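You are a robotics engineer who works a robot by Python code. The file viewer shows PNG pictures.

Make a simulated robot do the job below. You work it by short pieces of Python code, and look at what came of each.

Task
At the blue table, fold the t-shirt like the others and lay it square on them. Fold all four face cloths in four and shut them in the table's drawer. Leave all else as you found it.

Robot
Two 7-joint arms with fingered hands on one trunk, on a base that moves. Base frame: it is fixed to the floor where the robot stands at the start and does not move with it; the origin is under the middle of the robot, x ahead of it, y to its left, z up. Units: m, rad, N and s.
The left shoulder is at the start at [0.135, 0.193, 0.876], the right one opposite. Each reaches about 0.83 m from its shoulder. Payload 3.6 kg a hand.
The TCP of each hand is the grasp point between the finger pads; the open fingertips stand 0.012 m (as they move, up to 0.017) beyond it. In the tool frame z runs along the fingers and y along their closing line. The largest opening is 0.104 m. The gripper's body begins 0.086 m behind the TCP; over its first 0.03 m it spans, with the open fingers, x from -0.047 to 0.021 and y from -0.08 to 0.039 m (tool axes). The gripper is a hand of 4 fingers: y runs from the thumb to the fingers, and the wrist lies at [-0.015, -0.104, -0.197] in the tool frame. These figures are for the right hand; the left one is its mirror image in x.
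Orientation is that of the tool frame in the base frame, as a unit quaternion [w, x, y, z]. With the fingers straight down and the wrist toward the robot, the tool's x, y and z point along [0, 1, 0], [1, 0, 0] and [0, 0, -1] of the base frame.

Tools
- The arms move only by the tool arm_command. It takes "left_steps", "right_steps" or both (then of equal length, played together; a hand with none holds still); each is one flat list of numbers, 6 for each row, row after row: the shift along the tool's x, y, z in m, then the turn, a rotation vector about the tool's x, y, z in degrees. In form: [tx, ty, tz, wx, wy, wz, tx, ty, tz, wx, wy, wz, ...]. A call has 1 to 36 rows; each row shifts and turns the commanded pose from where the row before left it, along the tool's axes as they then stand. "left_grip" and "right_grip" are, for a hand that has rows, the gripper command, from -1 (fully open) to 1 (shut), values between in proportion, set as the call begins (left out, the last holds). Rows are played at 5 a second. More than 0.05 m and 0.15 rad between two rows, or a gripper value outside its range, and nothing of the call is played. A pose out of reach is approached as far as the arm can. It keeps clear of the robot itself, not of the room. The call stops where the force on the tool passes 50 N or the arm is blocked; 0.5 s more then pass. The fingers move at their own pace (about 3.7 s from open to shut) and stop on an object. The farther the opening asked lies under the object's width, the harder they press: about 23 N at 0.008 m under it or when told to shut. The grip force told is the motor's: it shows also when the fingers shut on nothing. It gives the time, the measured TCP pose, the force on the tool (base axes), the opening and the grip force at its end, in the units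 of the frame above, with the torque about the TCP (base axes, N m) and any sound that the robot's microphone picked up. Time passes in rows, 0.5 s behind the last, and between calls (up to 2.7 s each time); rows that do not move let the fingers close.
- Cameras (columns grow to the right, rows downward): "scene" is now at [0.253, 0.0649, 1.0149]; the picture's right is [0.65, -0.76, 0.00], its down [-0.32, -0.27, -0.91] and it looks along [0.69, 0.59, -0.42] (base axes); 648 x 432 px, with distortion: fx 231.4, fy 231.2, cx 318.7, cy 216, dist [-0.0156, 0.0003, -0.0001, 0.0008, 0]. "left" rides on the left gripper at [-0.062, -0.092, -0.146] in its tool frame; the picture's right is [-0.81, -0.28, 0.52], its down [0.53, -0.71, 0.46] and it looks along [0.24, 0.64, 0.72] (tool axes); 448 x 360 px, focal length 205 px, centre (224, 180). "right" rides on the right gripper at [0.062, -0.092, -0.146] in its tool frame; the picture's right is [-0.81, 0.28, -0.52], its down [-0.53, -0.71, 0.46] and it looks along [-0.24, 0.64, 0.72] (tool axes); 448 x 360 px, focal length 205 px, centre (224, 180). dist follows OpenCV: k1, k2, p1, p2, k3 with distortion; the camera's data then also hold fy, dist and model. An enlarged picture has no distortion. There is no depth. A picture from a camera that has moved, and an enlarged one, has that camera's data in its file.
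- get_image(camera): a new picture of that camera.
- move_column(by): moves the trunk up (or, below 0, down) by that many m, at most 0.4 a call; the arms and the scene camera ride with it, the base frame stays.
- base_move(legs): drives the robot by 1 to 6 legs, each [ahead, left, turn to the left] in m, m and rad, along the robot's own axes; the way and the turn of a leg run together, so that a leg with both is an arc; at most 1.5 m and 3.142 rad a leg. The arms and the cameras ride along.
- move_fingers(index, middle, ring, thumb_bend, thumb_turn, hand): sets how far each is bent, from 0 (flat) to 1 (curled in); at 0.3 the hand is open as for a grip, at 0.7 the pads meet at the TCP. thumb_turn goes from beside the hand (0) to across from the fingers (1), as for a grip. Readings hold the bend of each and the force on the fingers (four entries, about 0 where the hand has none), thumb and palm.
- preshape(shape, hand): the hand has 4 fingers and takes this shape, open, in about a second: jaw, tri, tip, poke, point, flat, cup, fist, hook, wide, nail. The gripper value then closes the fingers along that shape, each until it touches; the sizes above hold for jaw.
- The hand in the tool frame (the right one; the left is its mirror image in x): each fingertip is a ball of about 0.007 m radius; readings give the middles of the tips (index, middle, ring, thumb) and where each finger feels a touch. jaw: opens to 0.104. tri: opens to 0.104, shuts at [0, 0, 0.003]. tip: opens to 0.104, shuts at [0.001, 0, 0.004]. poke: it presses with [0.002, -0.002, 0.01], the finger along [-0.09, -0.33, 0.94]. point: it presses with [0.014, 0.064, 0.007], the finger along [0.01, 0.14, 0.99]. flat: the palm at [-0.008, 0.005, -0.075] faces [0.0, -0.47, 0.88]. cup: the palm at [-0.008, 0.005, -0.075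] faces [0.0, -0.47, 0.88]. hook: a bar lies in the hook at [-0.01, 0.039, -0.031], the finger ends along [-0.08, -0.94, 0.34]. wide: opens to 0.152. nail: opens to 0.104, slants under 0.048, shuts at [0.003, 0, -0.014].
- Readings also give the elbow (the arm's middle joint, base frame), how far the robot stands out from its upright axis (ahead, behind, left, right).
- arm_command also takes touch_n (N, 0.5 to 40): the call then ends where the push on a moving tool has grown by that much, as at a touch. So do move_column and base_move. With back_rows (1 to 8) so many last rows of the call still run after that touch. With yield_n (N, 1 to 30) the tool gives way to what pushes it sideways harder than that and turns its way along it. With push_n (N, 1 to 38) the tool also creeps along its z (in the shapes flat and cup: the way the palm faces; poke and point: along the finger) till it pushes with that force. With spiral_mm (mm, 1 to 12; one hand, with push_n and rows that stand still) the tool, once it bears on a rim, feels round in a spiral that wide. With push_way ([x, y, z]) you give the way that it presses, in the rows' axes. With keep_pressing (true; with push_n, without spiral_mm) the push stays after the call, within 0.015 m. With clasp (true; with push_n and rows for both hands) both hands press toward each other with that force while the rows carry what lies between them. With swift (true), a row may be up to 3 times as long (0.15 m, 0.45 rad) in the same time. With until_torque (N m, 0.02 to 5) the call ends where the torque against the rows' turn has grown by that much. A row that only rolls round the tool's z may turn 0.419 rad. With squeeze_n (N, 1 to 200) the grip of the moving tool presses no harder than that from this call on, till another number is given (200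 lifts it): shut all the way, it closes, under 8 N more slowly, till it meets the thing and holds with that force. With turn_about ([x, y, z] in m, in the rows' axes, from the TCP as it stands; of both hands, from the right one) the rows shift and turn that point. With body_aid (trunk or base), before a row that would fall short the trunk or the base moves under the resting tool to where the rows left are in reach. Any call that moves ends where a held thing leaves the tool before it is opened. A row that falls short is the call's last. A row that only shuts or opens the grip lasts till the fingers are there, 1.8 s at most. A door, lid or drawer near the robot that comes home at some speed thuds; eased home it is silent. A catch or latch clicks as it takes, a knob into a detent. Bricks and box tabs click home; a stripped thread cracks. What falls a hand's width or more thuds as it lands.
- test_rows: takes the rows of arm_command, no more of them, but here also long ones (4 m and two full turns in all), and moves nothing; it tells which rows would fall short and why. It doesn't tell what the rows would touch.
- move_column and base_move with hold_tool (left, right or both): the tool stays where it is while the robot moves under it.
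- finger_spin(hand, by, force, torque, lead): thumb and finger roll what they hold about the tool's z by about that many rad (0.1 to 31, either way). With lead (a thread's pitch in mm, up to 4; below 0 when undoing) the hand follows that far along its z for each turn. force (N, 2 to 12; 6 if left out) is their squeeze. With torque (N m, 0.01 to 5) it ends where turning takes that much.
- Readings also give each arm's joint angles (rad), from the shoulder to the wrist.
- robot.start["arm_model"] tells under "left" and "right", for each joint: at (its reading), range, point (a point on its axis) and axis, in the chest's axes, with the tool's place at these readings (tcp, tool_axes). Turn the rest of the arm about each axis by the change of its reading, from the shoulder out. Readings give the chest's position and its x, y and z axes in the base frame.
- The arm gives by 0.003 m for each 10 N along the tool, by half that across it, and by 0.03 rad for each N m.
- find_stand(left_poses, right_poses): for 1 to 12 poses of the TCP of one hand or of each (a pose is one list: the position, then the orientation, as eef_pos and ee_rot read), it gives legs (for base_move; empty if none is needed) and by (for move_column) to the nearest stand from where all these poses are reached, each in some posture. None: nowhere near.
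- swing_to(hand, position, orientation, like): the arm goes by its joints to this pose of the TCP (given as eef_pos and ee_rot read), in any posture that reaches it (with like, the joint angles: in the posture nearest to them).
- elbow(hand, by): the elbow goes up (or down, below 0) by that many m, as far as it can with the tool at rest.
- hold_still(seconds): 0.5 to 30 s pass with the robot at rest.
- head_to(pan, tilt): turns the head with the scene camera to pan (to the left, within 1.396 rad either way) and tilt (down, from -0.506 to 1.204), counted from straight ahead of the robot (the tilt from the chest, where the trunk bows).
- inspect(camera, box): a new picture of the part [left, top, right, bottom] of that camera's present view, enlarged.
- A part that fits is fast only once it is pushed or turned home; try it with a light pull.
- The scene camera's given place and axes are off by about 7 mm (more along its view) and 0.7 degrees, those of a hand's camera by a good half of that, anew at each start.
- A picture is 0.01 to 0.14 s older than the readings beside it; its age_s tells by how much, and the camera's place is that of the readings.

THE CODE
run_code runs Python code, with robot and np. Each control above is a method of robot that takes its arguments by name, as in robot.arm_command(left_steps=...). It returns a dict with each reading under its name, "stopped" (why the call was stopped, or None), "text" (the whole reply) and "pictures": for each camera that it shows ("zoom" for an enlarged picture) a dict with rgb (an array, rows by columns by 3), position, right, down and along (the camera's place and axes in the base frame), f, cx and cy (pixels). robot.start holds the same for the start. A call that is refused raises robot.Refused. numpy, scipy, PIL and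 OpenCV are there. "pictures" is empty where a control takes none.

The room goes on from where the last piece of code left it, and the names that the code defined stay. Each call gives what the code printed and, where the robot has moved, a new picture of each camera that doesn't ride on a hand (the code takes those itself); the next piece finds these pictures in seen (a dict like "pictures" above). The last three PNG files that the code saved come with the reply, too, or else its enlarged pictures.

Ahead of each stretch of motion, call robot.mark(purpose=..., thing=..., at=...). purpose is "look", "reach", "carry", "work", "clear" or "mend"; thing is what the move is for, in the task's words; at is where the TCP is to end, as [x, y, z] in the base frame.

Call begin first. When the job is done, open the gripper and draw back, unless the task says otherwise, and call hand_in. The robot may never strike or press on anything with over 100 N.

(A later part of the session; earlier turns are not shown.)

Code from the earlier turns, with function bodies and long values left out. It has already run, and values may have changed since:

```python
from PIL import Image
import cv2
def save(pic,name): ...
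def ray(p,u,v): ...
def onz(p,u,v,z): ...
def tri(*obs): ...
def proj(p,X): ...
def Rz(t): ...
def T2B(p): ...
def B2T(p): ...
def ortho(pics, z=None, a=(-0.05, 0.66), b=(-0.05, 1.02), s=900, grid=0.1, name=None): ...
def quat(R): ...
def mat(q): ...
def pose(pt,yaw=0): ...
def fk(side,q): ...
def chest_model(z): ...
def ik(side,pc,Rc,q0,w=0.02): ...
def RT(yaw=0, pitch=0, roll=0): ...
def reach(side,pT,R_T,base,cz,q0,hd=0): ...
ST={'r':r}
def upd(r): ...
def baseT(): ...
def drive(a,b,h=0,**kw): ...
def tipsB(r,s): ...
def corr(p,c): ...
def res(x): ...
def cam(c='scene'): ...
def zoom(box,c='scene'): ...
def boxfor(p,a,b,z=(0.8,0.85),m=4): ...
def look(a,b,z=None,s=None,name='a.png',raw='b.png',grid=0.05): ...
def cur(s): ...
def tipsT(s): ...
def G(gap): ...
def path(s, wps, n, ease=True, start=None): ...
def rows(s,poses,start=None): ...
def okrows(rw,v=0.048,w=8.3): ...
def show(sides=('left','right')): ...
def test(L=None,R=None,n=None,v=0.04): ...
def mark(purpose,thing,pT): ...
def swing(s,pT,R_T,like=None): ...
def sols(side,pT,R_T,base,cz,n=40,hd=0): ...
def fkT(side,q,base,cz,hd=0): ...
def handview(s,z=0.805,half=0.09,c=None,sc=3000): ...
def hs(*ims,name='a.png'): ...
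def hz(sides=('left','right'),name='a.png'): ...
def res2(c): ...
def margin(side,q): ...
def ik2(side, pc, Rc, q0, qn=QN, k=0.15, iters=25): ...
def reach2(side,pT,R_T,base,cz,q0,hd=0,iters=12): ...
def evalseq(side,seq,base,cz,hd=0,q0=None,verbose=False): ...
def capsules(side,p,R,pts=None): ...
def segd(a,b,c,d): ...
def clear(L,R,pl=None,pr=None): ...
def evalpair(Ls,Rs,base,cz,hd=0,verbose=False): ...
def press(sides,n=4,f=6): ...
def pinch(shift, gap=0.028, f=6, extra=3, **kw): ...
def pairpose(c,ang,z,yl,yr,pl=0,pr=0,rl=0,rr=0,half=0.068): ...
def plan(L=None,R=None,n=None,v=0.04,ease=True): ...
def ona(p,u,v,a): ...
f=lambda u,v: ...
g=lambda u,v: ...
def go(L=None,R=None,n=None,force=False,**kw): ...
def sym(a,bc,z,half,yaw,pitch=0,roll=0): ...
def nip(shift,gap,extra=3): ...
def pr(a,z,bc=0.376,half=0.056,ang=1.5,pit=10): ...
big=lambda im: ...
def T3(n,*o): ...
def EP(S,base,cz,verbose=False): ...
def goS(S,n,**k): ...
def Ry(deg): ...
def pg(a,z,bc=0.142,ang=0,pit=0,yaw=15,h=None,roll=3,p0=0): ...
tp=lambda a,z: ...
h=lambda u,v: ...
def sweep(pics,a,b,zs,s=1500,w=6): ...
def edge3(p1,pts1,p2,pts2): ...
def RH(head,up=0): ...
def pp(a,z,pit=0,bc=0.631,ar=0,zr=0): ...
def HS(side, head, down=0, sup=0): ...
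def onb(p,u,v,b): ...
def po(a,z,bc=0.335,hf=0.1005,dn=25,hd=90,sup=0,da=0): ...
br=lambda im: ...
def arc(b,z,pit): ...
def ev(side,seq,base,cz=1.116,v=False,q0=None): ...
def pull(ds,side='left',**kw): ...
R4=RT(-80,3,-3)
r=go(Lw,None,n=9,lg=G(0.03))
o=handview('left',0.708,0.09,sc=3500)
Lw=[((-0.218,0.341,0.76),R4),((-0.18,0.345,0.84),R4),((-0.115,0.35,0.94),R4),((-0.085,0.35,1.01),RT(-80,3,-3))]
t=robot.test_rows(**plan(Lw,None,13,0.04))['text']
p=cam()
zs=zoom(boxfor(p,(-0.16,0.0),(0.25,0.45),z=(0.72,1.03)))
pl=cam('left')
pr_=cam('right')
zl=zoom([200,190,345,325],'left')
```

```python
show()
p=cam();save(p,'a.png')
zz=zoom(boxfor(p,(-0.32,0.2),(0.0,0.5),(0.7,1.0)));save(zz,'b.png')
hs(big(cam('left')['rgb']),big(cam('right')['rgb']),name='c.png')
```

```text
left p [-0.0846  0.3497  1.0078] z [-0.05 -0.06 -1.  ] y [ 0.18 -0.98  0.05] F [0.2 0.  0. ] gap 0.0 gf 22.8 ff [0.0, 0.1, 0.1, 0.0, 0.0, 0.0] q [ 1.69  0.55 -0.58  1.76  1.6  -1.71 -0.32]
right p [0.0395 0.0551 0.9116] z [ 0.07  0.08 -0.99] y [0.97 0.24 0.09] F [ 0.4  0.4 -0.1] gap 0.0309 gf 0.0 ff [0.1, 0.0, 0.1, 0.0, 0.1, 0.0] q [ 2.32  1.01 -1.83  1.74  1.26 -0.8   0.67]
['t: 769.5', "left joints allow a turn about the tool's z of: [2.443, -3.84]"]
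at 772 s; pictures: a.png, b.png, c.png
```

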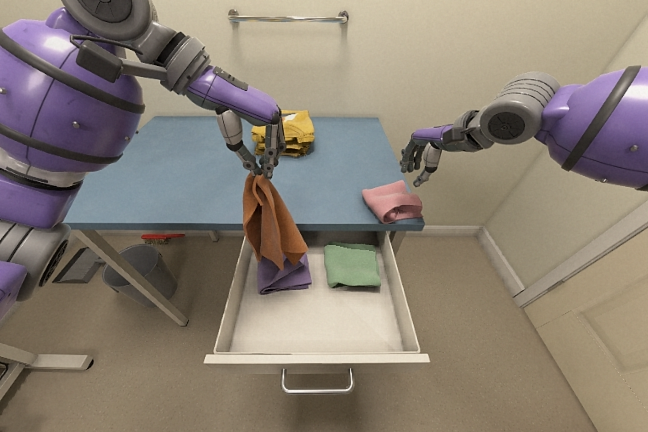

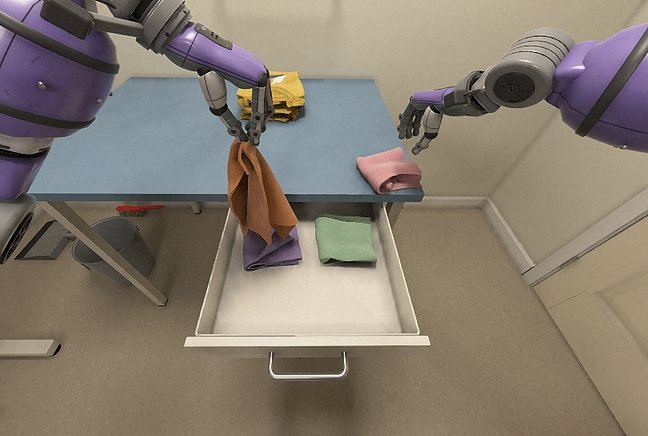

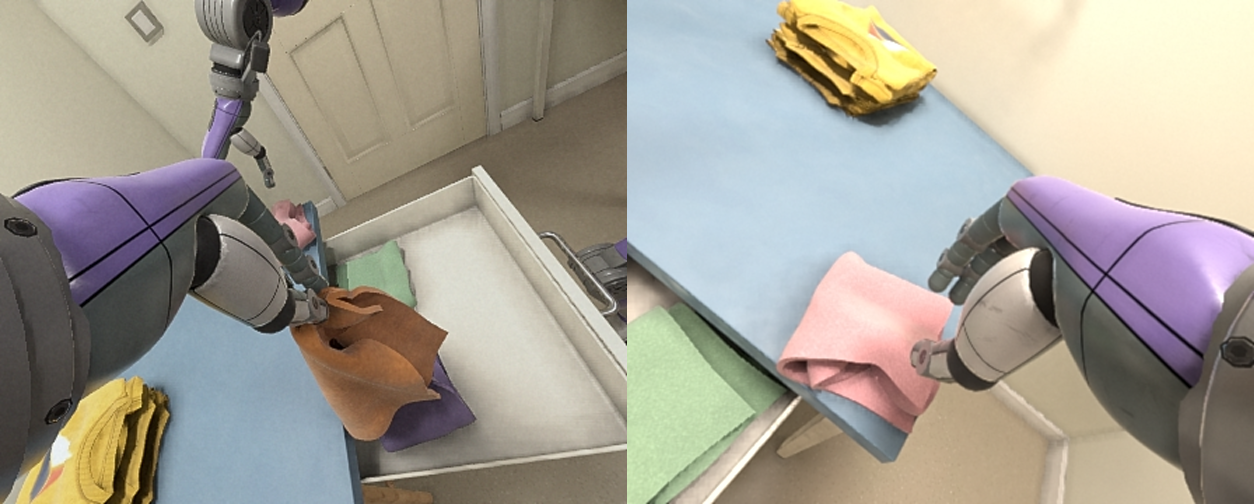

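```python
print(ST['r']['text'])
print(baseT())
for ba in (-0.53,-0.50,-0.48):
  for yw in (-84,-75):
    print(ba,yw,[ev('left',[((a,0.365,z),RT(yw,8,-3))],(ba,0.30)) for a,z in [(0.10,1.135),(0.15,1.135),(0.03,1.03),(0.15,0.91),(0.172,0.888),(0.19,0.888),(0.045,0.836)]])
```

```text
t: 769.5
left_eef_pos: [0.5416, 0.4816, 1.0078]
left_ee_rot: [0.033, 0.957, 0.287, -0.02]
left_contact_force: [0.2, 0.1, 0.0]
left_torque: [-0.01, 0.03, -0.01]
left_finger_gap: 0.0
left_gripper_force: 22.8
left_shape: jaw
left_bend: [0.69, 0.71, 0.72, 0.7, 1.0]
left_finger forces: [0.0, 0.1, 0.1, 0.0, 0.0, 0.0]
left_fingertips: [[-0.0055, 0.0054, 0.0042], [0.0123, 0.0022, 0.0043], [0.0266, -0.0009, 0.0006], [0.0004, -0.0104, 0.0032]]
left_joint angles: [1.691, 0.546, -0.583, 1.763, 1.597, -1.709, -0.325]
left_elbow: [0.296, 0.666, 1.007]
right_eef_pos: [0.7723, 0.2603, 0.9116]
right_ee_rot: [-0.006, 0.441, 0.896, 0.051]
right_contact_force: [0.2, 0.5, -0.1]
right_torque: [-0.09, 0.05, -0.02]
right_finger_gap: 0.0309
right_gripper_force: 0.0
right_shape: jaw
right_bend: [0.58, 0.58, 0.58, 0.59, 1.0]
right_finger forces: [0.1, 0.0, 0.1, 0.0, 0.1, 0.0]
right_fingertips: [[0.0065, 0.0229, 0.0043], [-0.0107, 0.0231, 0.0042], [-0.0279, 0.0232, -0.0005], [-0.0002, -0.0245, 0.0029]]
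right_joint angles: [2.318, 1.009, -1.829, 1.745, 1.264, -0.798, 0.672]
right_elbow: [0.543, -0.08, 1.13]
left joints allow a turn about the tool's z of: [2.443, -3.84]
trunk travel left (down, up): [-0.335, 0.201]
robot x, y, heading: [0.1232, 0.2153, 0.415]
stands out: [0.68, 0.28, 0.42, 0.51]
chest position: [0.1793, 0.2431, 1.1142]
chest axes: [[0.7741, 0.336, -0.5366], [-0.3982, 0.9173, 0.0], [0.4922, 0.2136, 0.8439]]
head pan, tilt: [0.0, 0.799]
[-0.5743  0.2711  0.0074]
-0.53 -84 [0.17, -0.32, 0.66, -0.03, -0.24, -0.4, 0.88]
-0.53 -75 [0.45, -0.18, 0.76, 0.31, -0.06, -0.23, 0.97]
-0.5 -84 [0.4, -0.11, 0.7, 0.43, 0.02, -0.14, 0.91]
-0.5 -75 [0.51, 0.18, 0.79, 0.63, 0.4, 0.11, 0.91]
-0.48 -84 [0.44, 0.17, 0.73, 0.62, 0.39, 0.09, 0.92]
-0.48 -75 [0.54, 0.45, 0.76, 0.79, 0.61, 0.42, 0.82]
at 772 s; pictures: none, as the robot has not moved
```

```python
base=(-0.574,0.271)
qL=ST['r']['left_joint angles'];qR=ST['r']['right_joint angles']
Lw=[((-0.07,0.345,1.11),RT(-76,3,-3)),((0.06,0.306,1.135),RT(-66,5,-3))]
print(ev('left',Lw,base,v=True,q0=qL))
Rw=[((0.0,0.07,0.97),RT(45,38,35)),((-0.045,0.15,1.0),RH(64))]
print(ev('right',Rw+[((0.0,0.275,1.008),RH(64))],base,v=True,q0=qR))
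test(Lw,Rw)
```

```text
left [-0.07  0.34  1.11] m 0.48 [ 2.16  0.67 -1.    1.6   1.91 -1.52 -0.27] el [-0.23  0.64  1.13] wr [-0.07  0.46  1.3 ]
   left [0.06 0.31 1.14] m 0.53 [ 2.32  0.32 -1.14  0.88  1.83 -1.47 -0.48] el [-0.2   0.54  1.18] wr [0.03 0.43 1.32]
0.48
   right [0.   0.07 0.97] m 0.23 [ 1.54  1.01 -0.94  1.31  2.63 -1.08 -0.96] el [-0.32 -0.17  1.02] wr [-0.04 -0.14  1.03]
   right [-0.04  0.15  1.  ] m 0.21 [ 1.46  1.28 -1.33  2.31  2.51  0.59  0.29] el [-0.39 -0.21  1.04] wr [-0.23  0.02  0.98]
   right [0.   0.28 1.01] m 0.15 [ 1.84  0.82 -1.67  2.15  2.72  0.9   0.18] el [-0.26 -0.13  1.04] wr [-0.18  0.14  0.99]
0.15
every row is in reach
left fingertips at the last pose, as now bent (base frame): [[0.691, 0.49, 1.13], [0.702, 0.507, 1.13], [0.71, 0.518, 1.133], [0.684, 0.505, 1.13]]
right fingertips at the last pose, as now bent (base frame): [[0.68, 0.317, 1.006], [0.68, 0.317, 0.989], [0.681, 0.313, 0.972], [0.633, 0.318, 1.0]]
at 772 s; pictures: scene
```

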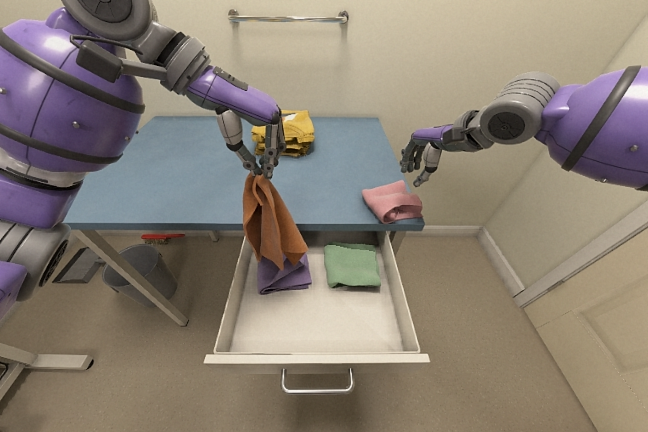

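```python
mark('mend','orange face cloth',(0.06,0.306,1.135))
Lw=[((-0.078,0.347,1.105),RT(-76,3,-3)),((0.06,0.306,1.135),RT(-66,5,-3))]
Rw=[((0.0,0.07,0.97),RT(45,38,35)),((-0.04,0.16,1.0),RH(64))]
go(Lw,Rw,n=20,rg=G(0.036))
mark('mend','orange face cloth',(0.134,0.365,1.135))
drive(-0.502,0.32)
show()
p=cam();pl=cur('left')[0]
z1=zoom(boxfor(p,(pl[0]-0.09,pl[0]+0.07),(pl[1]-0.12,pl[1]+0.1),(0.84,1.15)));save(z1,'a.png')
cl=cam('left');cr=cam('right');hs(big(cl['rgb']),big(cr['rgb']),name='b.png')
```

```text
left p [0.0603 0.3061 1.1343] z [-0.01 -0.1  -1.  ] y [ 0.4  -0.91  0.09] F [0.  0.  0.1] gap 0.0 gf 23.1 ff [0.1, 0.1, 0.1, 0.1, 0.1, 0.0] q [ 2.24  0.2  -0.74  0.82  1.46 -1.65 -0.5 ]
right p [-0.04    0.16    0.9996] z [ 0.44  0.9  -0.  ] y [ 0.9  -0.44  0.  ] F [-0.6  0.1 -1.3] gap 0.0342 gf 0.1 ff [0.1, 0.0, 0.0, 0.0, 0.1, 0.0] q [ 1.09  1.16 -0.83  2.28  2.76  0.51 -0.08]
['t: 777.9', "left joints allow a turn about the tool's z of: [0.175, -2.269]", "right joints allow a turn about the tool's z of: [0.0, -0.349]"]
base [-0.5015  0.3212  0.0034]
left p [0.1326 0.3543 1.1344] z [-0.01 -0.1  -1.  ] y [ 0.4  -0.91  0.09] F [0.2 0.1 0. ] gap 0.0 gf 22.8 ff [0.0, 0.1, 0.0, 0.1, 0.0, 0.0] q [ 2.24  0.2  -0.74  0.82  1.46 -1.65 -0.5 ]
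right p [0.0325 0.208  0.9997] z [ 0.44  0.9  -0.  ] y [ 0.9  -0.44  0.  ] F [-0.5  0.  -1. ] gap 0.0342 gf 0.0 ff [0.0, 0.0, 0.0, 0.0, 0.0, 0.0] q [ 1.09  1.16 -0.83  2.28  2.76  0.51 -0.08]
['t: 779.5']
at 780 s; pictures: scene, a.png, b.png
```

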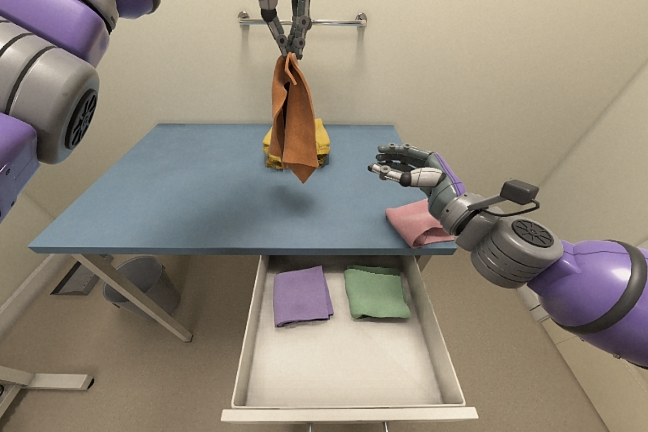

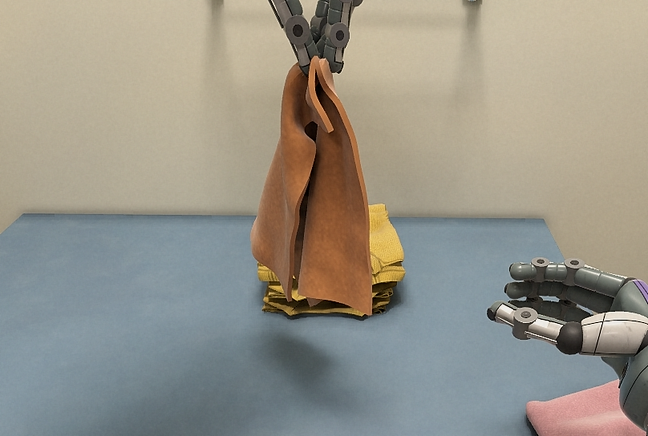

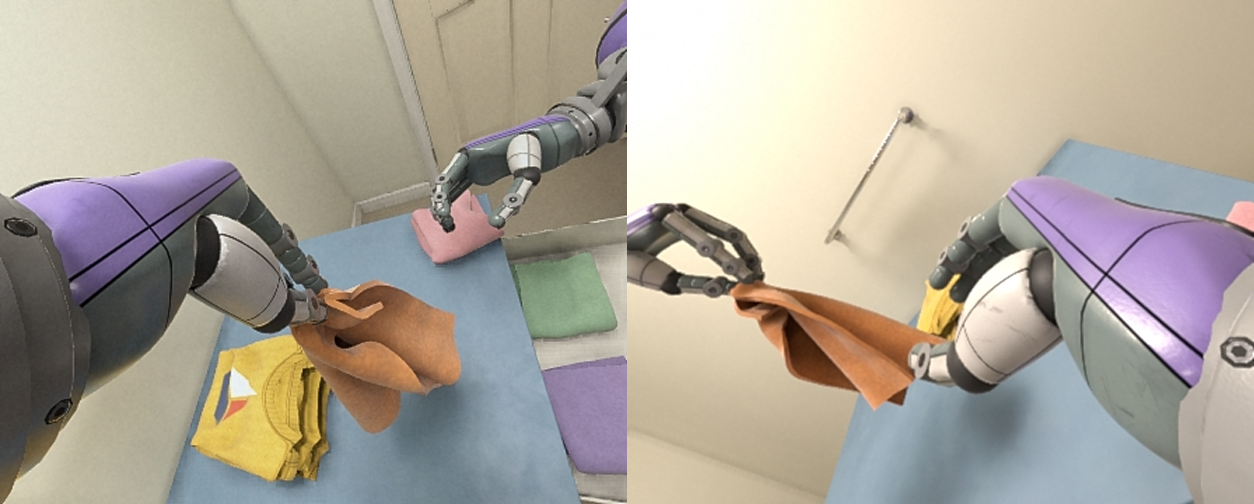

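```python
z1=zoom([240,45,350,195]);zr=zoom([60,180,260,320],'right');zl=zoom([190,180,350,320],'left')
print(z1['rgb'].shape,zr['rgb'].shape,zl['rgb'].shape)
Image.fromarray(cv2.resize(z1['rgb'],None,fx=1.6,fy=1.6,interpolation=cv2.INTER_CUBIC)).save('a.png')
hs(big(zl['rgb']),big(zr['rgb']),name='b.png')
zd=zoom([255,255,425,335]);save(zd,'c.png')
```

```text
(436, 648, 3) (360, 448, 3) (360, 448, 3)
at 784 s; pictures: a.png, b.png, c.png
```

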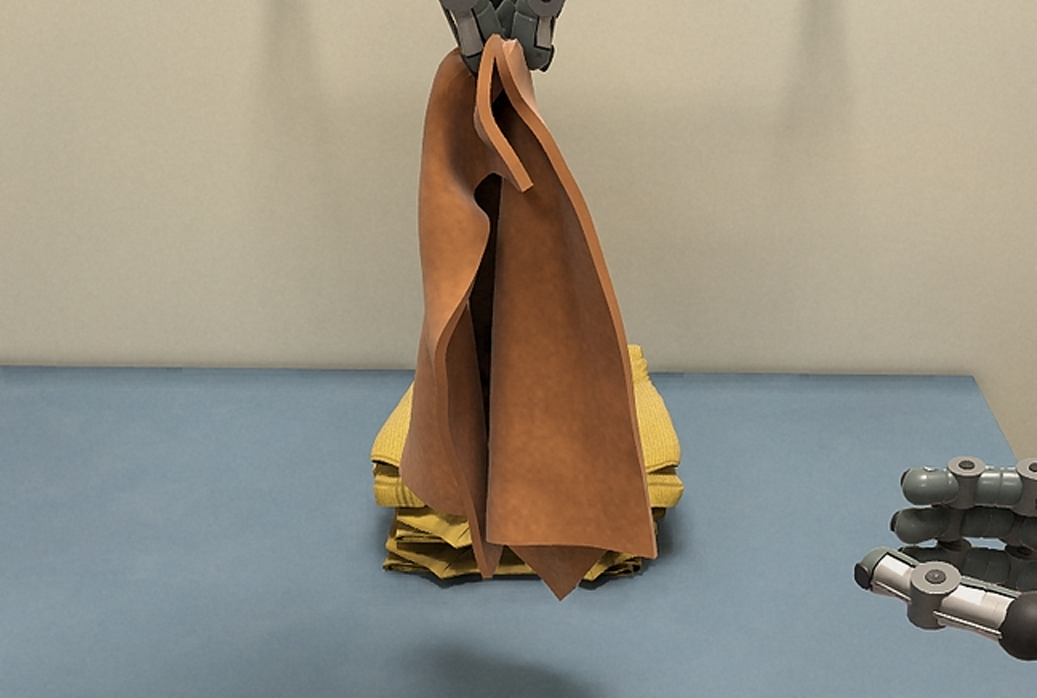

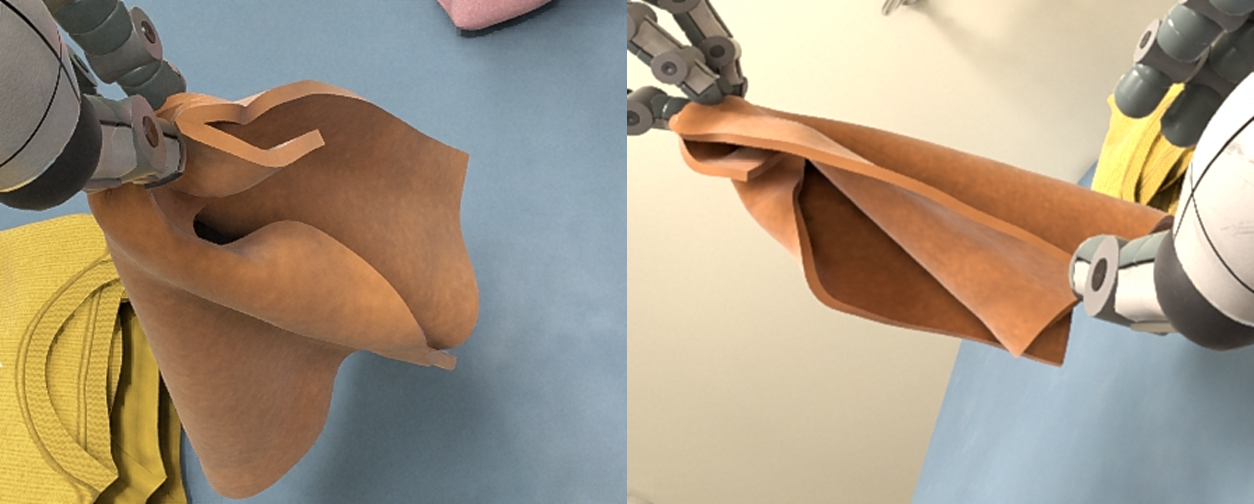

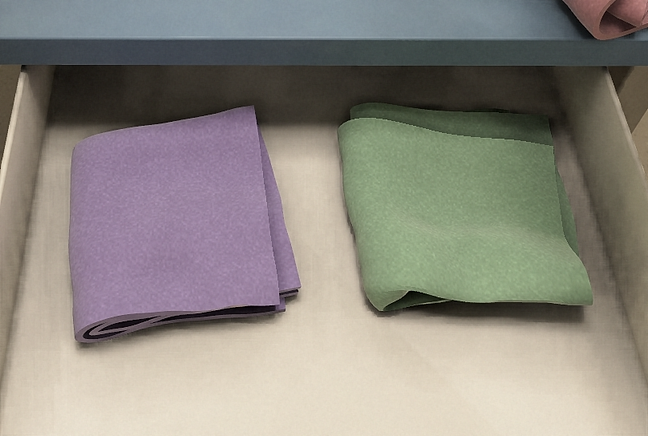

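```python
B=T3('B',(z1,*h(654,557)),(zl,*f(468,154)))
T3('BC-mid',(z1,*h(490,544)),(zl,*f(432,346)),(zr,*g(1018,356)))
T3('D',(z1,*h(487,578)),(zl,*f(455,366)),(zr,*g(1062,365)))
T3('A',(z1,*h(528,190)),(zl,*f(322,137)),(zr,*g(748,174)))
edge3(z1,[h(545,135),h(585,220),h(615,315),h(634,400),h(645,480)],zr,[g(720,133),g(790,143),g(850,160),g(920,185),g(1000,228),g(1070,265),g(1130,298)])
print(cur('right')[0],tipsT('right'))
```

```text
B [0.085 0.297 0.96 ] [0.0039, 0.0039]
BC-mid [0.104 0.371 0.952] [0.002, 0.0063, 0.0046]
D [0.105 0.373 0.93 ] [0.0041, 0.0029, 0.0023]
A [0.101 0.347 1.096] [0.0015, 0.0026, 0.0013]
   [0.108 0.342 1.11 ] [0.0001, 0.0001] 5
   [0.107 0.329 1.084] [0.0001, 0.0001] 40
   [0.105 0.318 1.052] [0.0001, 0.0001] 82
   [0.1   0.31  1.021] [0.0001, 0.0001] 114
   [0.095 0.305 0.988] [0.0001, 0.0001] 145
[0.0325 0.208  0.9997] [[0.0574 0.2007 1.0059]
 [0.0566 0.2    0.9887]
 [0.0557 0.1964 0.9718]
 [0.0105 0.2222 0.9979]]
at 784 s; pictures: none, as the robot has not moved
```

```python
base=tuple(baseT()[:2]);qR=ST['r']['right_joint angles']
N=np.array([0.103,0.330,1.008]);hd=70;u=np.array([np.cos(np.radians(hd)),np.sin(np.radians(hd)),0])
print(ev('right',[(N-0.05*u,RH(hd)),(N,RH(hd))],base,v=True,q0=qR))
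mark('mend','orange face cloth',N)
go(R=[(N-0.075*u+[-0.004,0,-0.002],RH(68)),(N-0.042*u,RH(hd))],n=8)
z1=zoom([240,45,370,205]);zr=zoom([90,130,290,300],'right');zl=zoom([190,150,350,320],'left')
Image.fromarray(cv2.resize(z1['rgb'],None,fx=1.6,fy=1.6,interpolation=cv2.INTER_CUBIC)).save('a.png')
hs(big(zl['rgb']),big(zr['rgb']),name='b.png');print(tipsT('right'))
```

```text
right [0.09 0.28 1.01] m 0.27 [ 1.85  0.96 -1.65  2.07  2.59  0.59  0.33] el [-0.22 -0.11  1.05] wr [-0.08  0.13  0.99]
   right [0.1  0.33 1.01] m 0.23 [ 1.94  0.79 -1.75  1.99  2.64  0.68  0.35] el [-0.18 -0.07  1.06] wr [-0.06  0.18  0.99]
0.23
right p [0.0893 0.2907 1.0075] z [ 0.35  0.94 -0.01] y [ 0.94 -0.35  0.  ] F [-0.6  0.1 -1.4] gap 0.0342 gf 0.1 ff [0.0, 0.1, 0.0, 0.0, 0.0, 0.0] q [ 1.64  0.92 -1.34  2.05  2.78  0.52  0.03]
['t: 786.3', "right joints allow a turn about the tool's z of: [0.175, -0.524]"]
[[0.1149 0.286  1.0136]
 [0.1141 0.2852 0.9964]
 [0.1136 0.2815 0.9795]
 [0.066  0.3026 1.0058]]
at 787 s; pictures: scene, a.png, b.png
```

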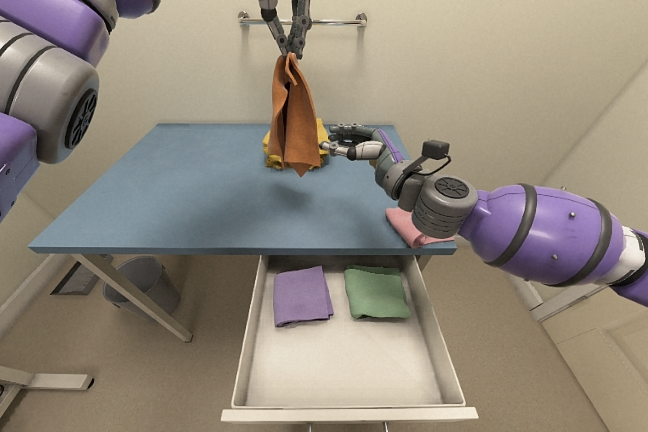

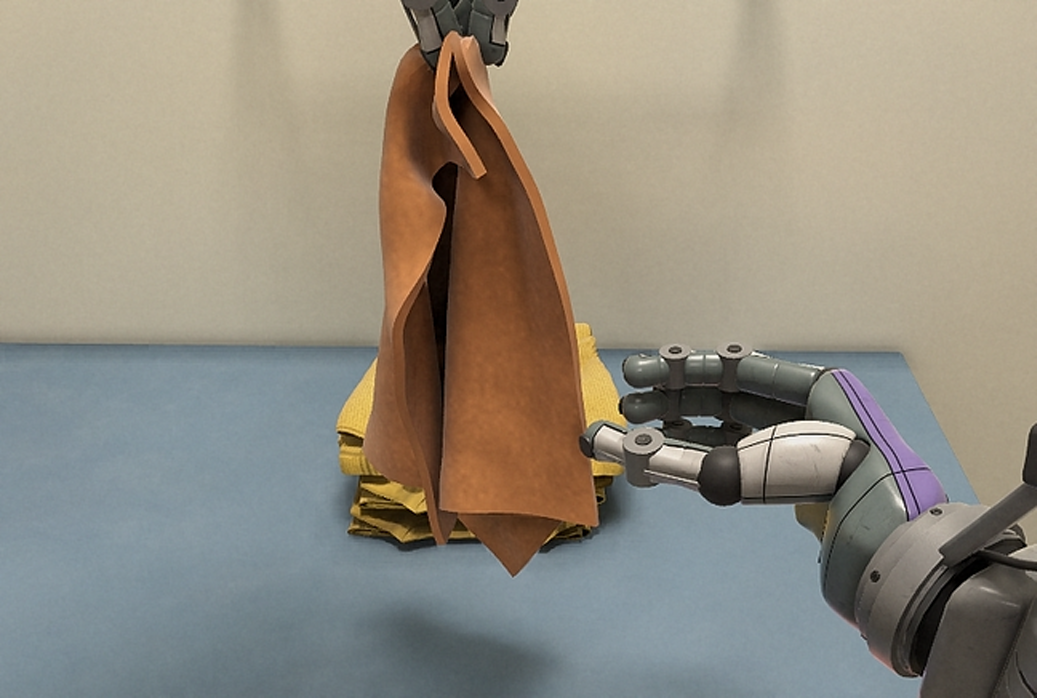

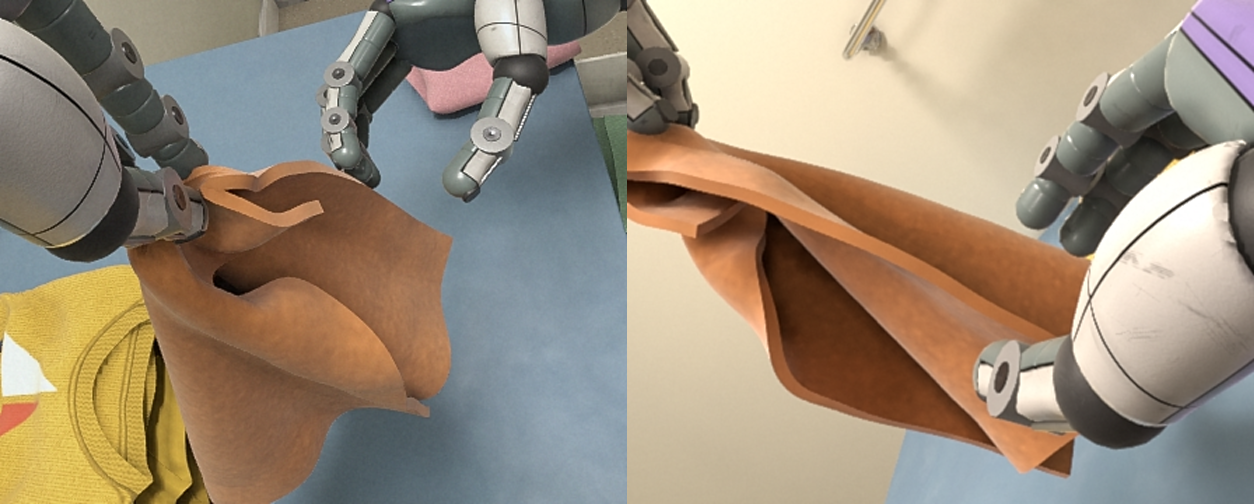

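```python
N=np.array([0.102,0.331,1.008])
go(R=[(N,RH(70))],n=4,quiet=True)
r=upd(robot.arm_command(right_steps=[0.]*6*8,right_grip=1));show()
z1=zoom([240,45,370,205]);zr=zoom([90,130,290,300],'right');zl=zoom([190,150,350,320],'left')
Image.fromarray(cv2.resize(z1['rgb'],None,fx=1.6,fy=1.6,interpolation=cv2.INTER_CUBIC)).save('a.png')
hs(big(zl['rgb']),big(zr['rgb']),name='b.png');print(tipsT('right'))
```

```text
left p [0.1333 0.3546 1.1342] z [-0.01 -0.1  -1.  ] y [ 0.4  -0.91  0.09] F [ 0.1 -0.   0. ] gap 0.0 gf 22.8 ff [0.0, 0.0, 0.0, 0.1, 0.1, 0.1] q [ 2.24  0.2  -0.74  0.82  1.46 -1.65 -0.5 ]
right p [0.1016 0.3311 1.0086] z [0.34 0.94 0.  ] y [ 0.94 -0.34 -0.  ] F [-1.1 -0.3 -1.4] gap 0.0 gf 22.5 ff [0.0, 0.2, 0.1, 0.1, 0.1, 0.0] q [ 1.67  0.79 -1.36  1.98  2.8   0.58 -0.01]
['t: 792.9', "right joints allow a turn about the tool's z of: [0.0, -0.524]"]
[[0.1086 0.3334 1.0157]
 [0.1049 0.3341 0.9971]
 [0.1008 0.3322 0.9807]
 [0.0963 0.3368 1.0095]]
at 793 s; pictures: scene, a.png, b.png
```

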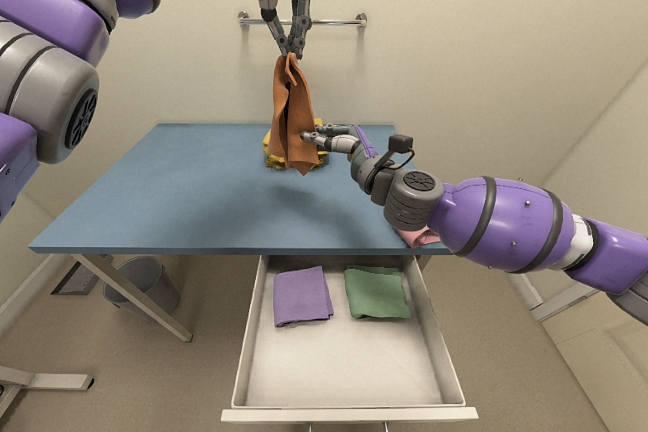

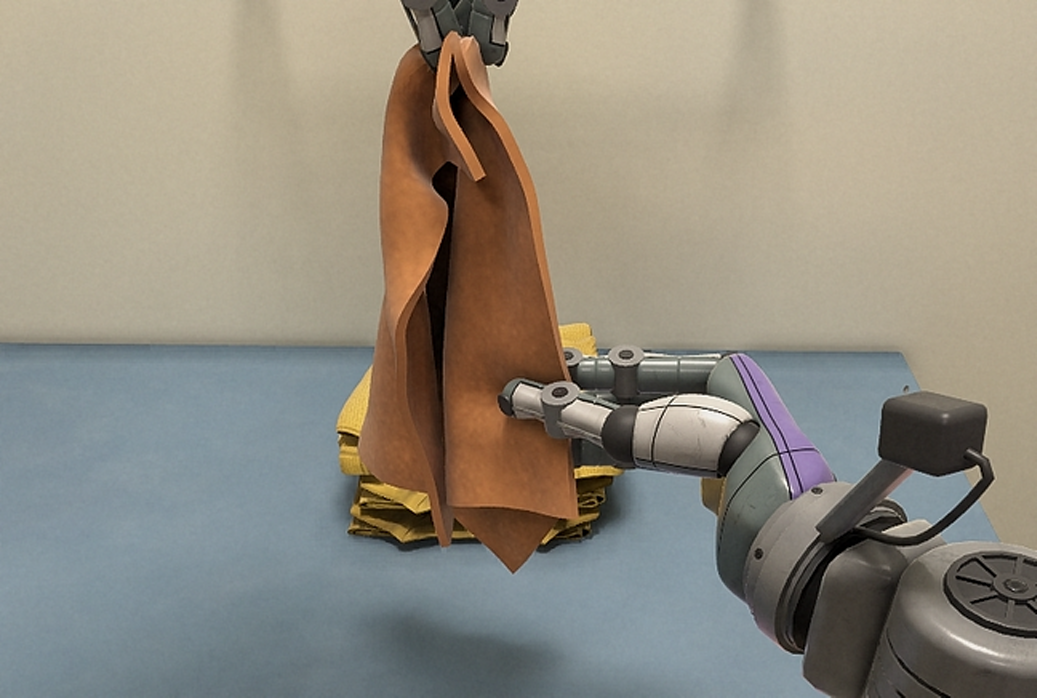

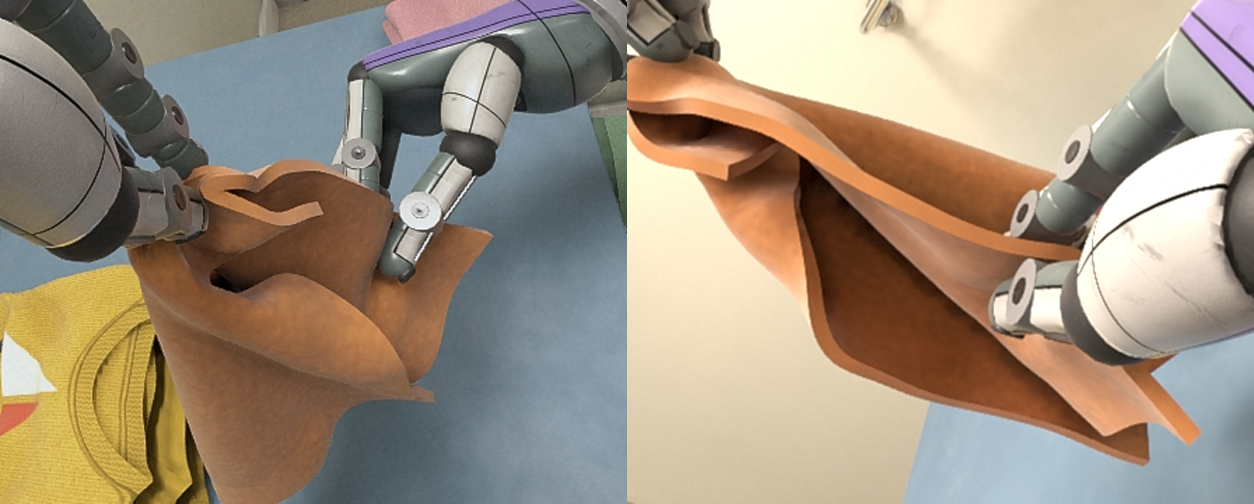

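```python
base=tuple(baseT()[:2]);qL=ST['r']['left_joint angles'];qR=ST['r']['right_joint angles']
Lw=[((0.108,0.385,1.108),RT(-73,6,-3),1),((0.07,0.405,1.075),RT(-80,8,-3),2)]
Rw=[((0.095,0.288,1.028),RT(25,18,42),1),((0.07,0.268,1.075),RT(10,5,3),2)]
print(ev('left',[w[:2] for w in Lw],base,v=True,q0=qL),ev('right',[w[:2] for w in Rw],base,v=True,q0=qR))
pl=path('left',Lw,16);pr=path('right',Rw,16)
print([round(float(np.linalg.norm(a[0]-b[0])),3) for a,b in zip(pl,pr)]);print([round(clear(a,b),3) for a,b in zip(pl,pr)])
kw=plan(Lw,Rw,18);print(len(kw['left_steps'])//6, robot.test_rows(**kw)['text'])
```

```text
left [0.11 0.38 1.11] m 0.49 [ 2.2   0.45 -1.04  1.07  1.84 -1.52 -0.55] el [-0.13  0.63  1.15] wr [0.1  0.51 1.29]
   left [0.07 0.4  1.08] m 0.56 [ 2.13  0.62 -1.1   1.31  1.99 -1.45 -0.62] el [-0.15  0.67  1.13] wr [0.07 0.54 1.25]
   right [0.1  0.29 1.03] m 0.77 [ 2.14  0.86 -1.56  1.67  2.09 -0.49  0.22] el [-0.19 -0.09  1.11] wr [0.03 0.1  1.13]
   right [0.07 0.27 1.08] m 0.57 [ 2.39  0.63 -1.44  1.82  1.27 -1.39  1.07] el [-0.16 -0.03  1.19] wr [-0.04  0.22  1.26]
0.49 0.57
[0.131, 0.13, 0.129, 0.128, 0.127, 0.126, 0.126, 0.126, 0.127, 0.128, 0.129, 0.131, 0.133, 0.134, 0.136, 0.137]
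[np.float64(0.076), np.float64(0.075), np.float64(0.073), np.float64(0.072), np.float64(0.07), np.float64(0.069), np.float64(0.067), np.float64(0.065), np.float64(0.065), np.float64(0.065), np.float64(0.066), np.float64(0.067), np.float64(0.068), np.float64(0.069), np.float64(0.07), np.float64(0.071)]
23 every row is in reach
left fingertips at the last pose, as now bent (base frame): [[0.659, 0.585, 1.071], [0.673, 0.598, 1.071], [0.684, 0.608, 1.074], [0.657, 0.602, 1.07]]
right fingertips at the last pose, as now bent (base frame): [[0.717, 0.477, 1.071], [0.724, 0.459, 1.071], [0.73, 0.444, 1.073], [0.71, 0.465, 1.07]]
at 793 s; pictures: scene
```

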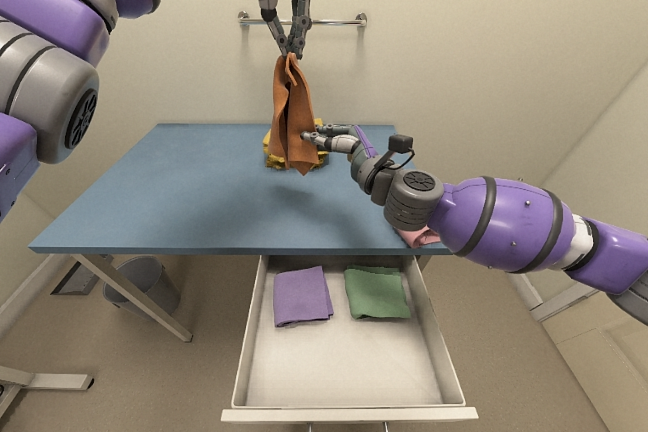

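```python
mark('work','orange face cloth',(0.07,0.405,1.075))
go(Lw,Rw,n=23)
p=cam()
z1=zoom(boxfor(p,(0.0,0.12),(0.18,0.5),(0.8,1.1)));zr=cam('right');zl=cam('left')
Image.fromarray(cv2.resize(z1['rgb'],None,fx=1.6,fy=1.6,interpolation=cv2.INTER_CUBIC)).save('a.png')
hs(big(zl['rgb']),big(zr['rgb']),name='b.png')
```

```text
left p [0.0702 0.4029 1.0759] z [-0.03 -0.15 -0.99] y [ 0.18 -0.97  0.14] F [ 0.4 -5.9  0.5] gap 0.0 gf 22.3 ff [0.1, 0.0, 0.1, 0.0, 0.0, 0.0] q [ 1.95  0.43 -0.62  1.27  1.63 -1.72 -0.56]
right p [0.0696 0.2698 1.0754] z [ 0.09  0.07 -0.99] y [0.98 0.17 0.1 ] F [ 0.3  6.7 -1. ] gap 0.0 gf 23.0 ff [0.1, 0.0, 0.1, 0.0, 0.0, 0.0] q [ 2.92  0.55 -2.08  1.81  1.56 -0.95  1.14]
['t: 798.1', "left joints allow a turn about the tool's z of: [0.698, -3.316]", "right joints allow a turn about the tool's z of: [2.269, -2.269]"]
at 798 s; pictures: scene, a.png, b.png
```

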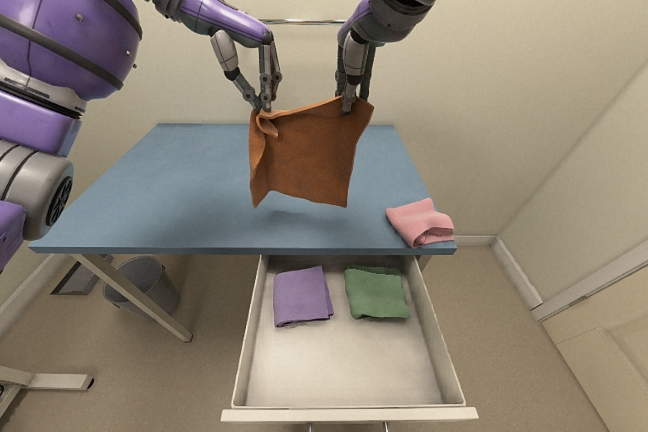

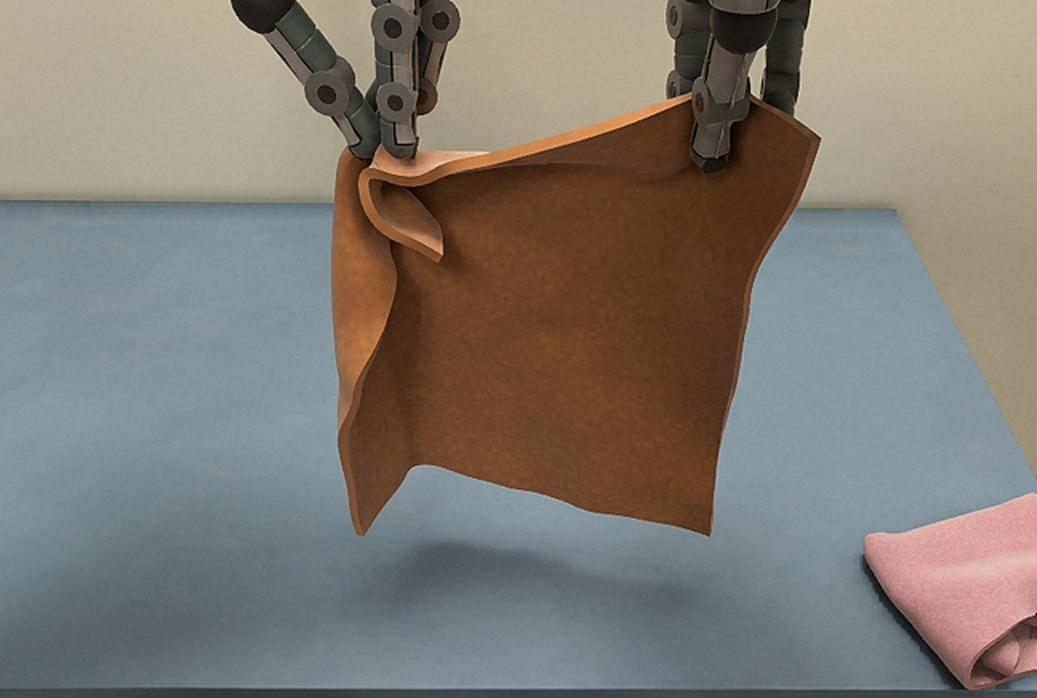

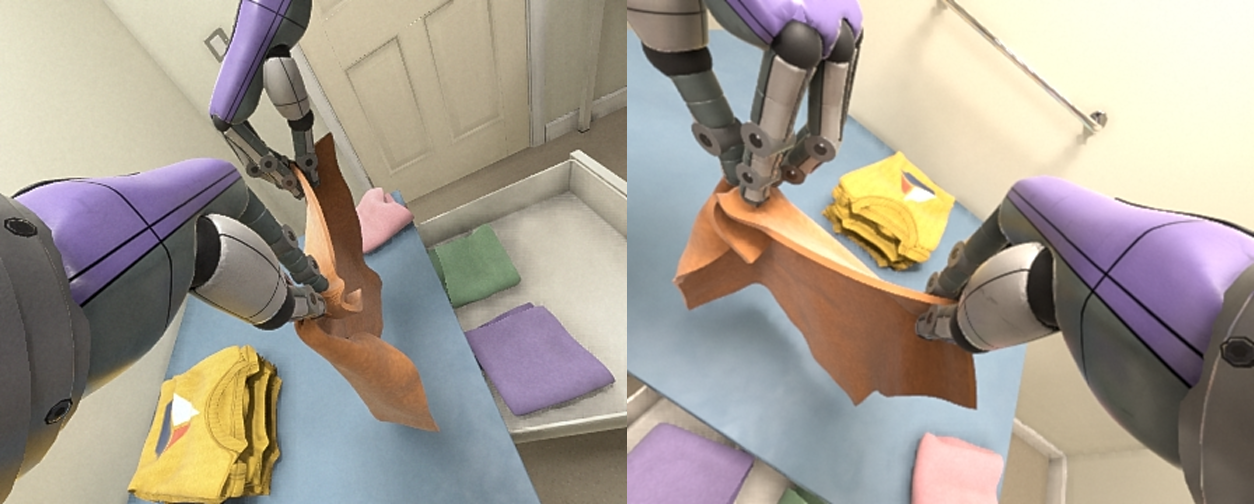

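```python
base=tuple(baseT()[:2]);qL=ST['r']['left_joint angles'];qR=ST['r']['right_joint angles']
for P,R_ in [((0.115,0.285,1.14),RT(10,5,3)),((0.115,0.285,1.14),RT(20,10,3)),((0.13,0.285,1.145),RT(10,15,0)),((0.10,0.28,1.145),RT(0,15,0))]:
    print(ev('right',[(P,R_)],base,v=True,q0=qR))
Lw=[((0.09,0.39,1.075),RT(-78,10,-5)),((0.07,0.46,1.06),RT(-55,35,-25)),((0.04,0.47,1.0),HS('left',64)),((0.10,0.33,1.0),HS('left',68))]
print(ev('left',Lw,base,v=True,q0=qL))
print(HS('left',64).round(2), RT(-45,38,-35).round(2))
print(robot.start['arm_model']['right'])
```

```text
right [0.12 0.28 1.14] m 0.51 [ 2.45  0.46 -1.36  1.47  1.33 -1.44  0.87] el [-0.14  0.02  1.21] wr [0.   0.24 1.33]
0.51
   right [0.12 0.28 1.14] m 0.55 [ 2.42  0.54 -1.34  1.55  1.35 -1.3   0.73] el [-0.15 -0.01  1.2 ] wr [-0.    0.21  1.32]
0.55
   right [0.13 0.28 1.14] m 0.53 [ 2.43  0.49 -1.37  1.58  1.14 -1.37  0.94] el [-0.15  0.01  1.2 ] wr [-0.02  0.24  1.31]
0.53
   right [0.1  0.28 1.14] m 0.44 [ 2.46  0.48 -1.37  1.7   1.08 -1.57  1.17] el [-0.15  0.01  1.21] wr [-0.05  0.26  1.31]
0.44
   left [0.09 0.39 1.08] m 0.54 [ 2.09  0.53 -1.02  1.19  1.93 -1.47 -0.62] el [-0.14  0.65  1.12] wr [0.09 0.53 1.25]
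   left [0.07 0.46 1.06] m 0.46 [ 1.79  0.95 -0.97  1.46  2.4  -1.05 -0.67] el [-0.22  0.75  1.06] wr [0.04 0.67 1.14]
   left [0.04 0.47 1.  ] m 0.27 [ 1.44  1.32 -1.29  2.24  2.42  0.49  0.41] el [-0.33  0.81  1.05] wr [-0.14  0.6   0.98]
   left [0.1  0.33 1.  ] m 0.24 [ 1.86  0.84 -1.69  2.02  2.63  0.69  0.31] el [-0.2   0.73  1.05] wr [-0.07  0.47  0.98]
0.24
[[ 0.    0.9   0.44]
 [ 0.    0.44 -0.9 ]
 [-1.    0.    0.  ]] [[ 0.83  0.56 -0.05]
 [ 0.33 -0.56 -0.76]
 [-0.45  0.62 -0.65]]
{'at': [2.64505, 0.34907, -1.37829, 1.90206, -1.85878, 1.73835, -1.64567], 'range': [[-1.15192, 2.96706], [-0.40143, 2.56563], [-2.56563, 2.56563], [0.03491, 2.51327], [-2.86234, 2.86234], [-2.00713, 2.00713], [-3.00197, 3.00197]], 'point': [[0.02, -0.1246, 0.0], [0.02, -0.1926, 0.0], [0.0619, -0.2246, 0.0773], [0.1594, -0.2724, 0.269], [0.1576, -0.1825, 0.3044], [0.1275, 0.0101, 0.3233], [0.1819, 0.0101, 0.3151]], 'axis': [[0.0, -1.0, 0.0], [0.8792, 0.0, -0.4764], [0.4477, -0.342, 0.8262], [-0.8942, -0.1798, 0.4101], [-0.1534, 0.9834, 0.0966], [-0.1493, 0.0736, -0.986], [0.9887, -0.0006, -0.1498]], 'slides': [False, False, False, False, False, False, False], 'tcp': [0.3401, 0.0249, 0.2554], 'tool_axes': [[0.0004, 1.0, -0.0013], [0.7146, 0.0006, 0.6995], [0.6995, -0.0012, -0.7146]]}
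at 798 s; pictures: none, as the robot has not moved
```

```python
mark('mend','orange face cloth',(0.12,0.285,1.145))
go([((0.092,0.385,1.078),RT(-78,10,-5))],[((0.12,0.285,1.145),RT(10,8,3))],n=7)
r=upd(robot.arm_command(left_steps=[0.]*6*4,left_grip=G(0.036)))
go(L=[((0.085,0.425,1.09),RT(-68,20,-13)),((0.07,0.465,1.06),RT(-55,35,-25)),((0.045,0.475,1.0),HS('left',64))],n=18)
p=cam()
z1=zoom(boxfor(p,(0.03,0.17),(0.2,0.42),(0.82,1.16)));zr=cam('right');zl=cam('left')
Image.fromarray(cv2.resize(z1['rgb'],None,fx=1.6,fy=1.6,interpolation=cv2.INTER_CUBIC)).save('a.png')
hs(big(zl['rgb']),big(zr['rgb']),name='b.png')
```

```text
left p [0.092  0.3862 1.0784] z [-0.05 -0.19 -0.98] y [ 0.19 -0.97  0.17] F [ 1.6 -3.5  3.4] gap 0.0 gf 22.8 ff [0.1, 0.0, 0.0, 0.1, 0.0, 0.1] q [ 2.    0.36 -0.64  1.12  1.62 -1.7  -0.6 ]
right p [0.1208 0.2842 1.142 ] z [ 0.11  0.08 -0.99] y [0.98 0.17 0.13] F [-1.2  3.9 -4.1] gap 0.0 gf 23.4 ff [0.0, 0.0, 0.0, 0.0, 0.0, 0.0] q [ 2.69  0.48 -1.67  1.46  1.49 -1.22  0.9 ]
['t: 800.3', "left joints allow a turn about the tool's z of: [0.524, -2.094]", "right joints allow a turn about the tool's z of: [1.571, -1.571]"]
left p [0.0444 0.4754 0.9993] z [ 0.44 -0.9  -0.  ] y [ 0.9   0.44 -0.01] F [0.  0.1 0.3] gap 0.036 gf 0.0 ff [0.1, 0.0, 0.0, 0.0, 0.0, 0.0] q [ 0.64  0.46  0.07  2.21  0.9  -0.69  1.34]
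['t: 807.7', "left joints allow a turn about the tool's z of: [6.283, -2.094]"]
at 808 s; pictures: scene, a.png, b.png
```

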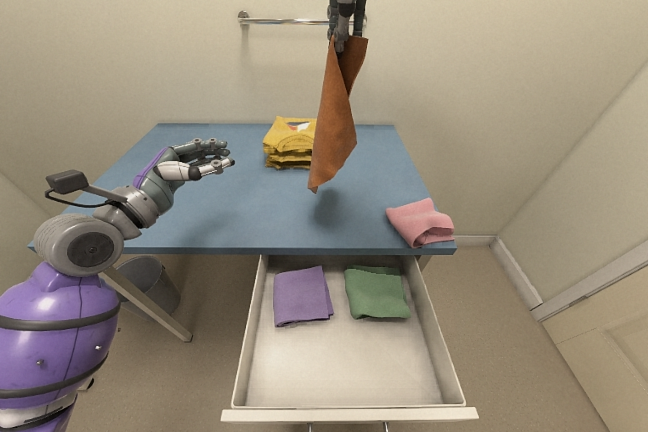

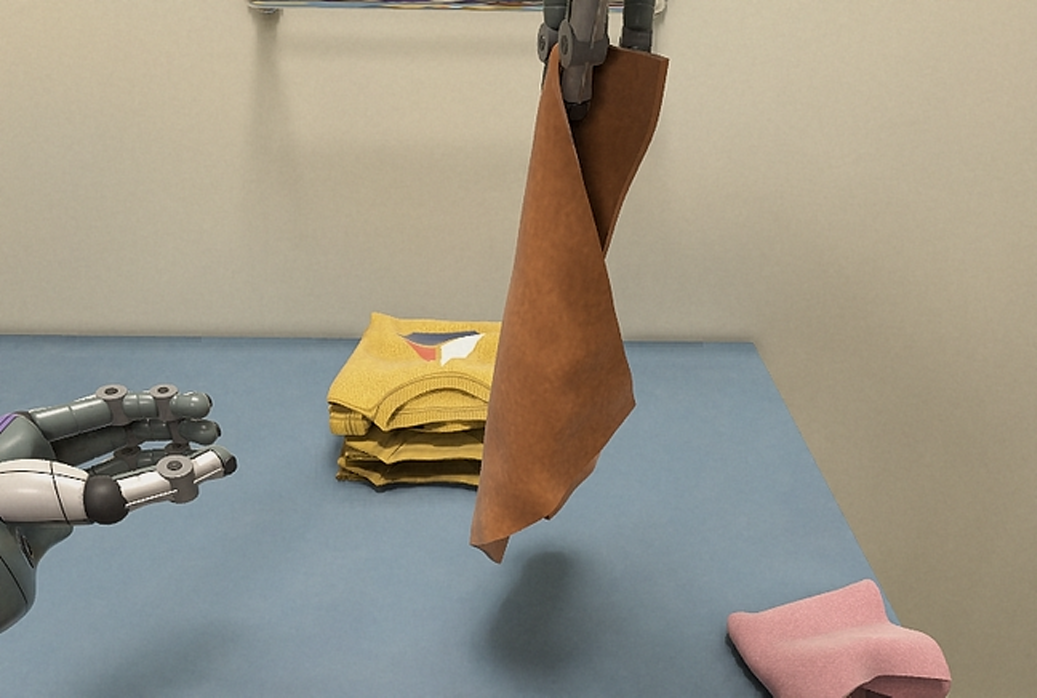

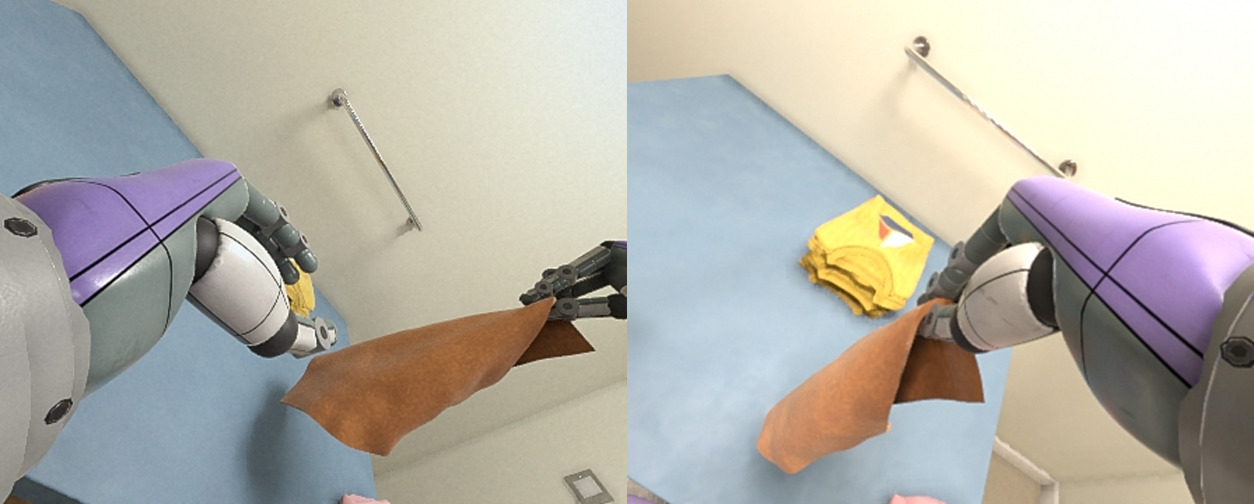

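```python
z1=zoom([280,25,390,205]);zr=zoom([70,200,280,350],'right');zl=zoom([185,190,440,345],'left')
Image.fromarray(cv2.resize(z1['rgb'],None,fx=1.6,fy=1.6,interpolation=cv2.INTER_CUBIC)).save('a.png')
hs(big(zl['rgb']),big(zr['rgb']),name='b.png')
```

```text
at 810 s; pictures: a.png, b.png
```

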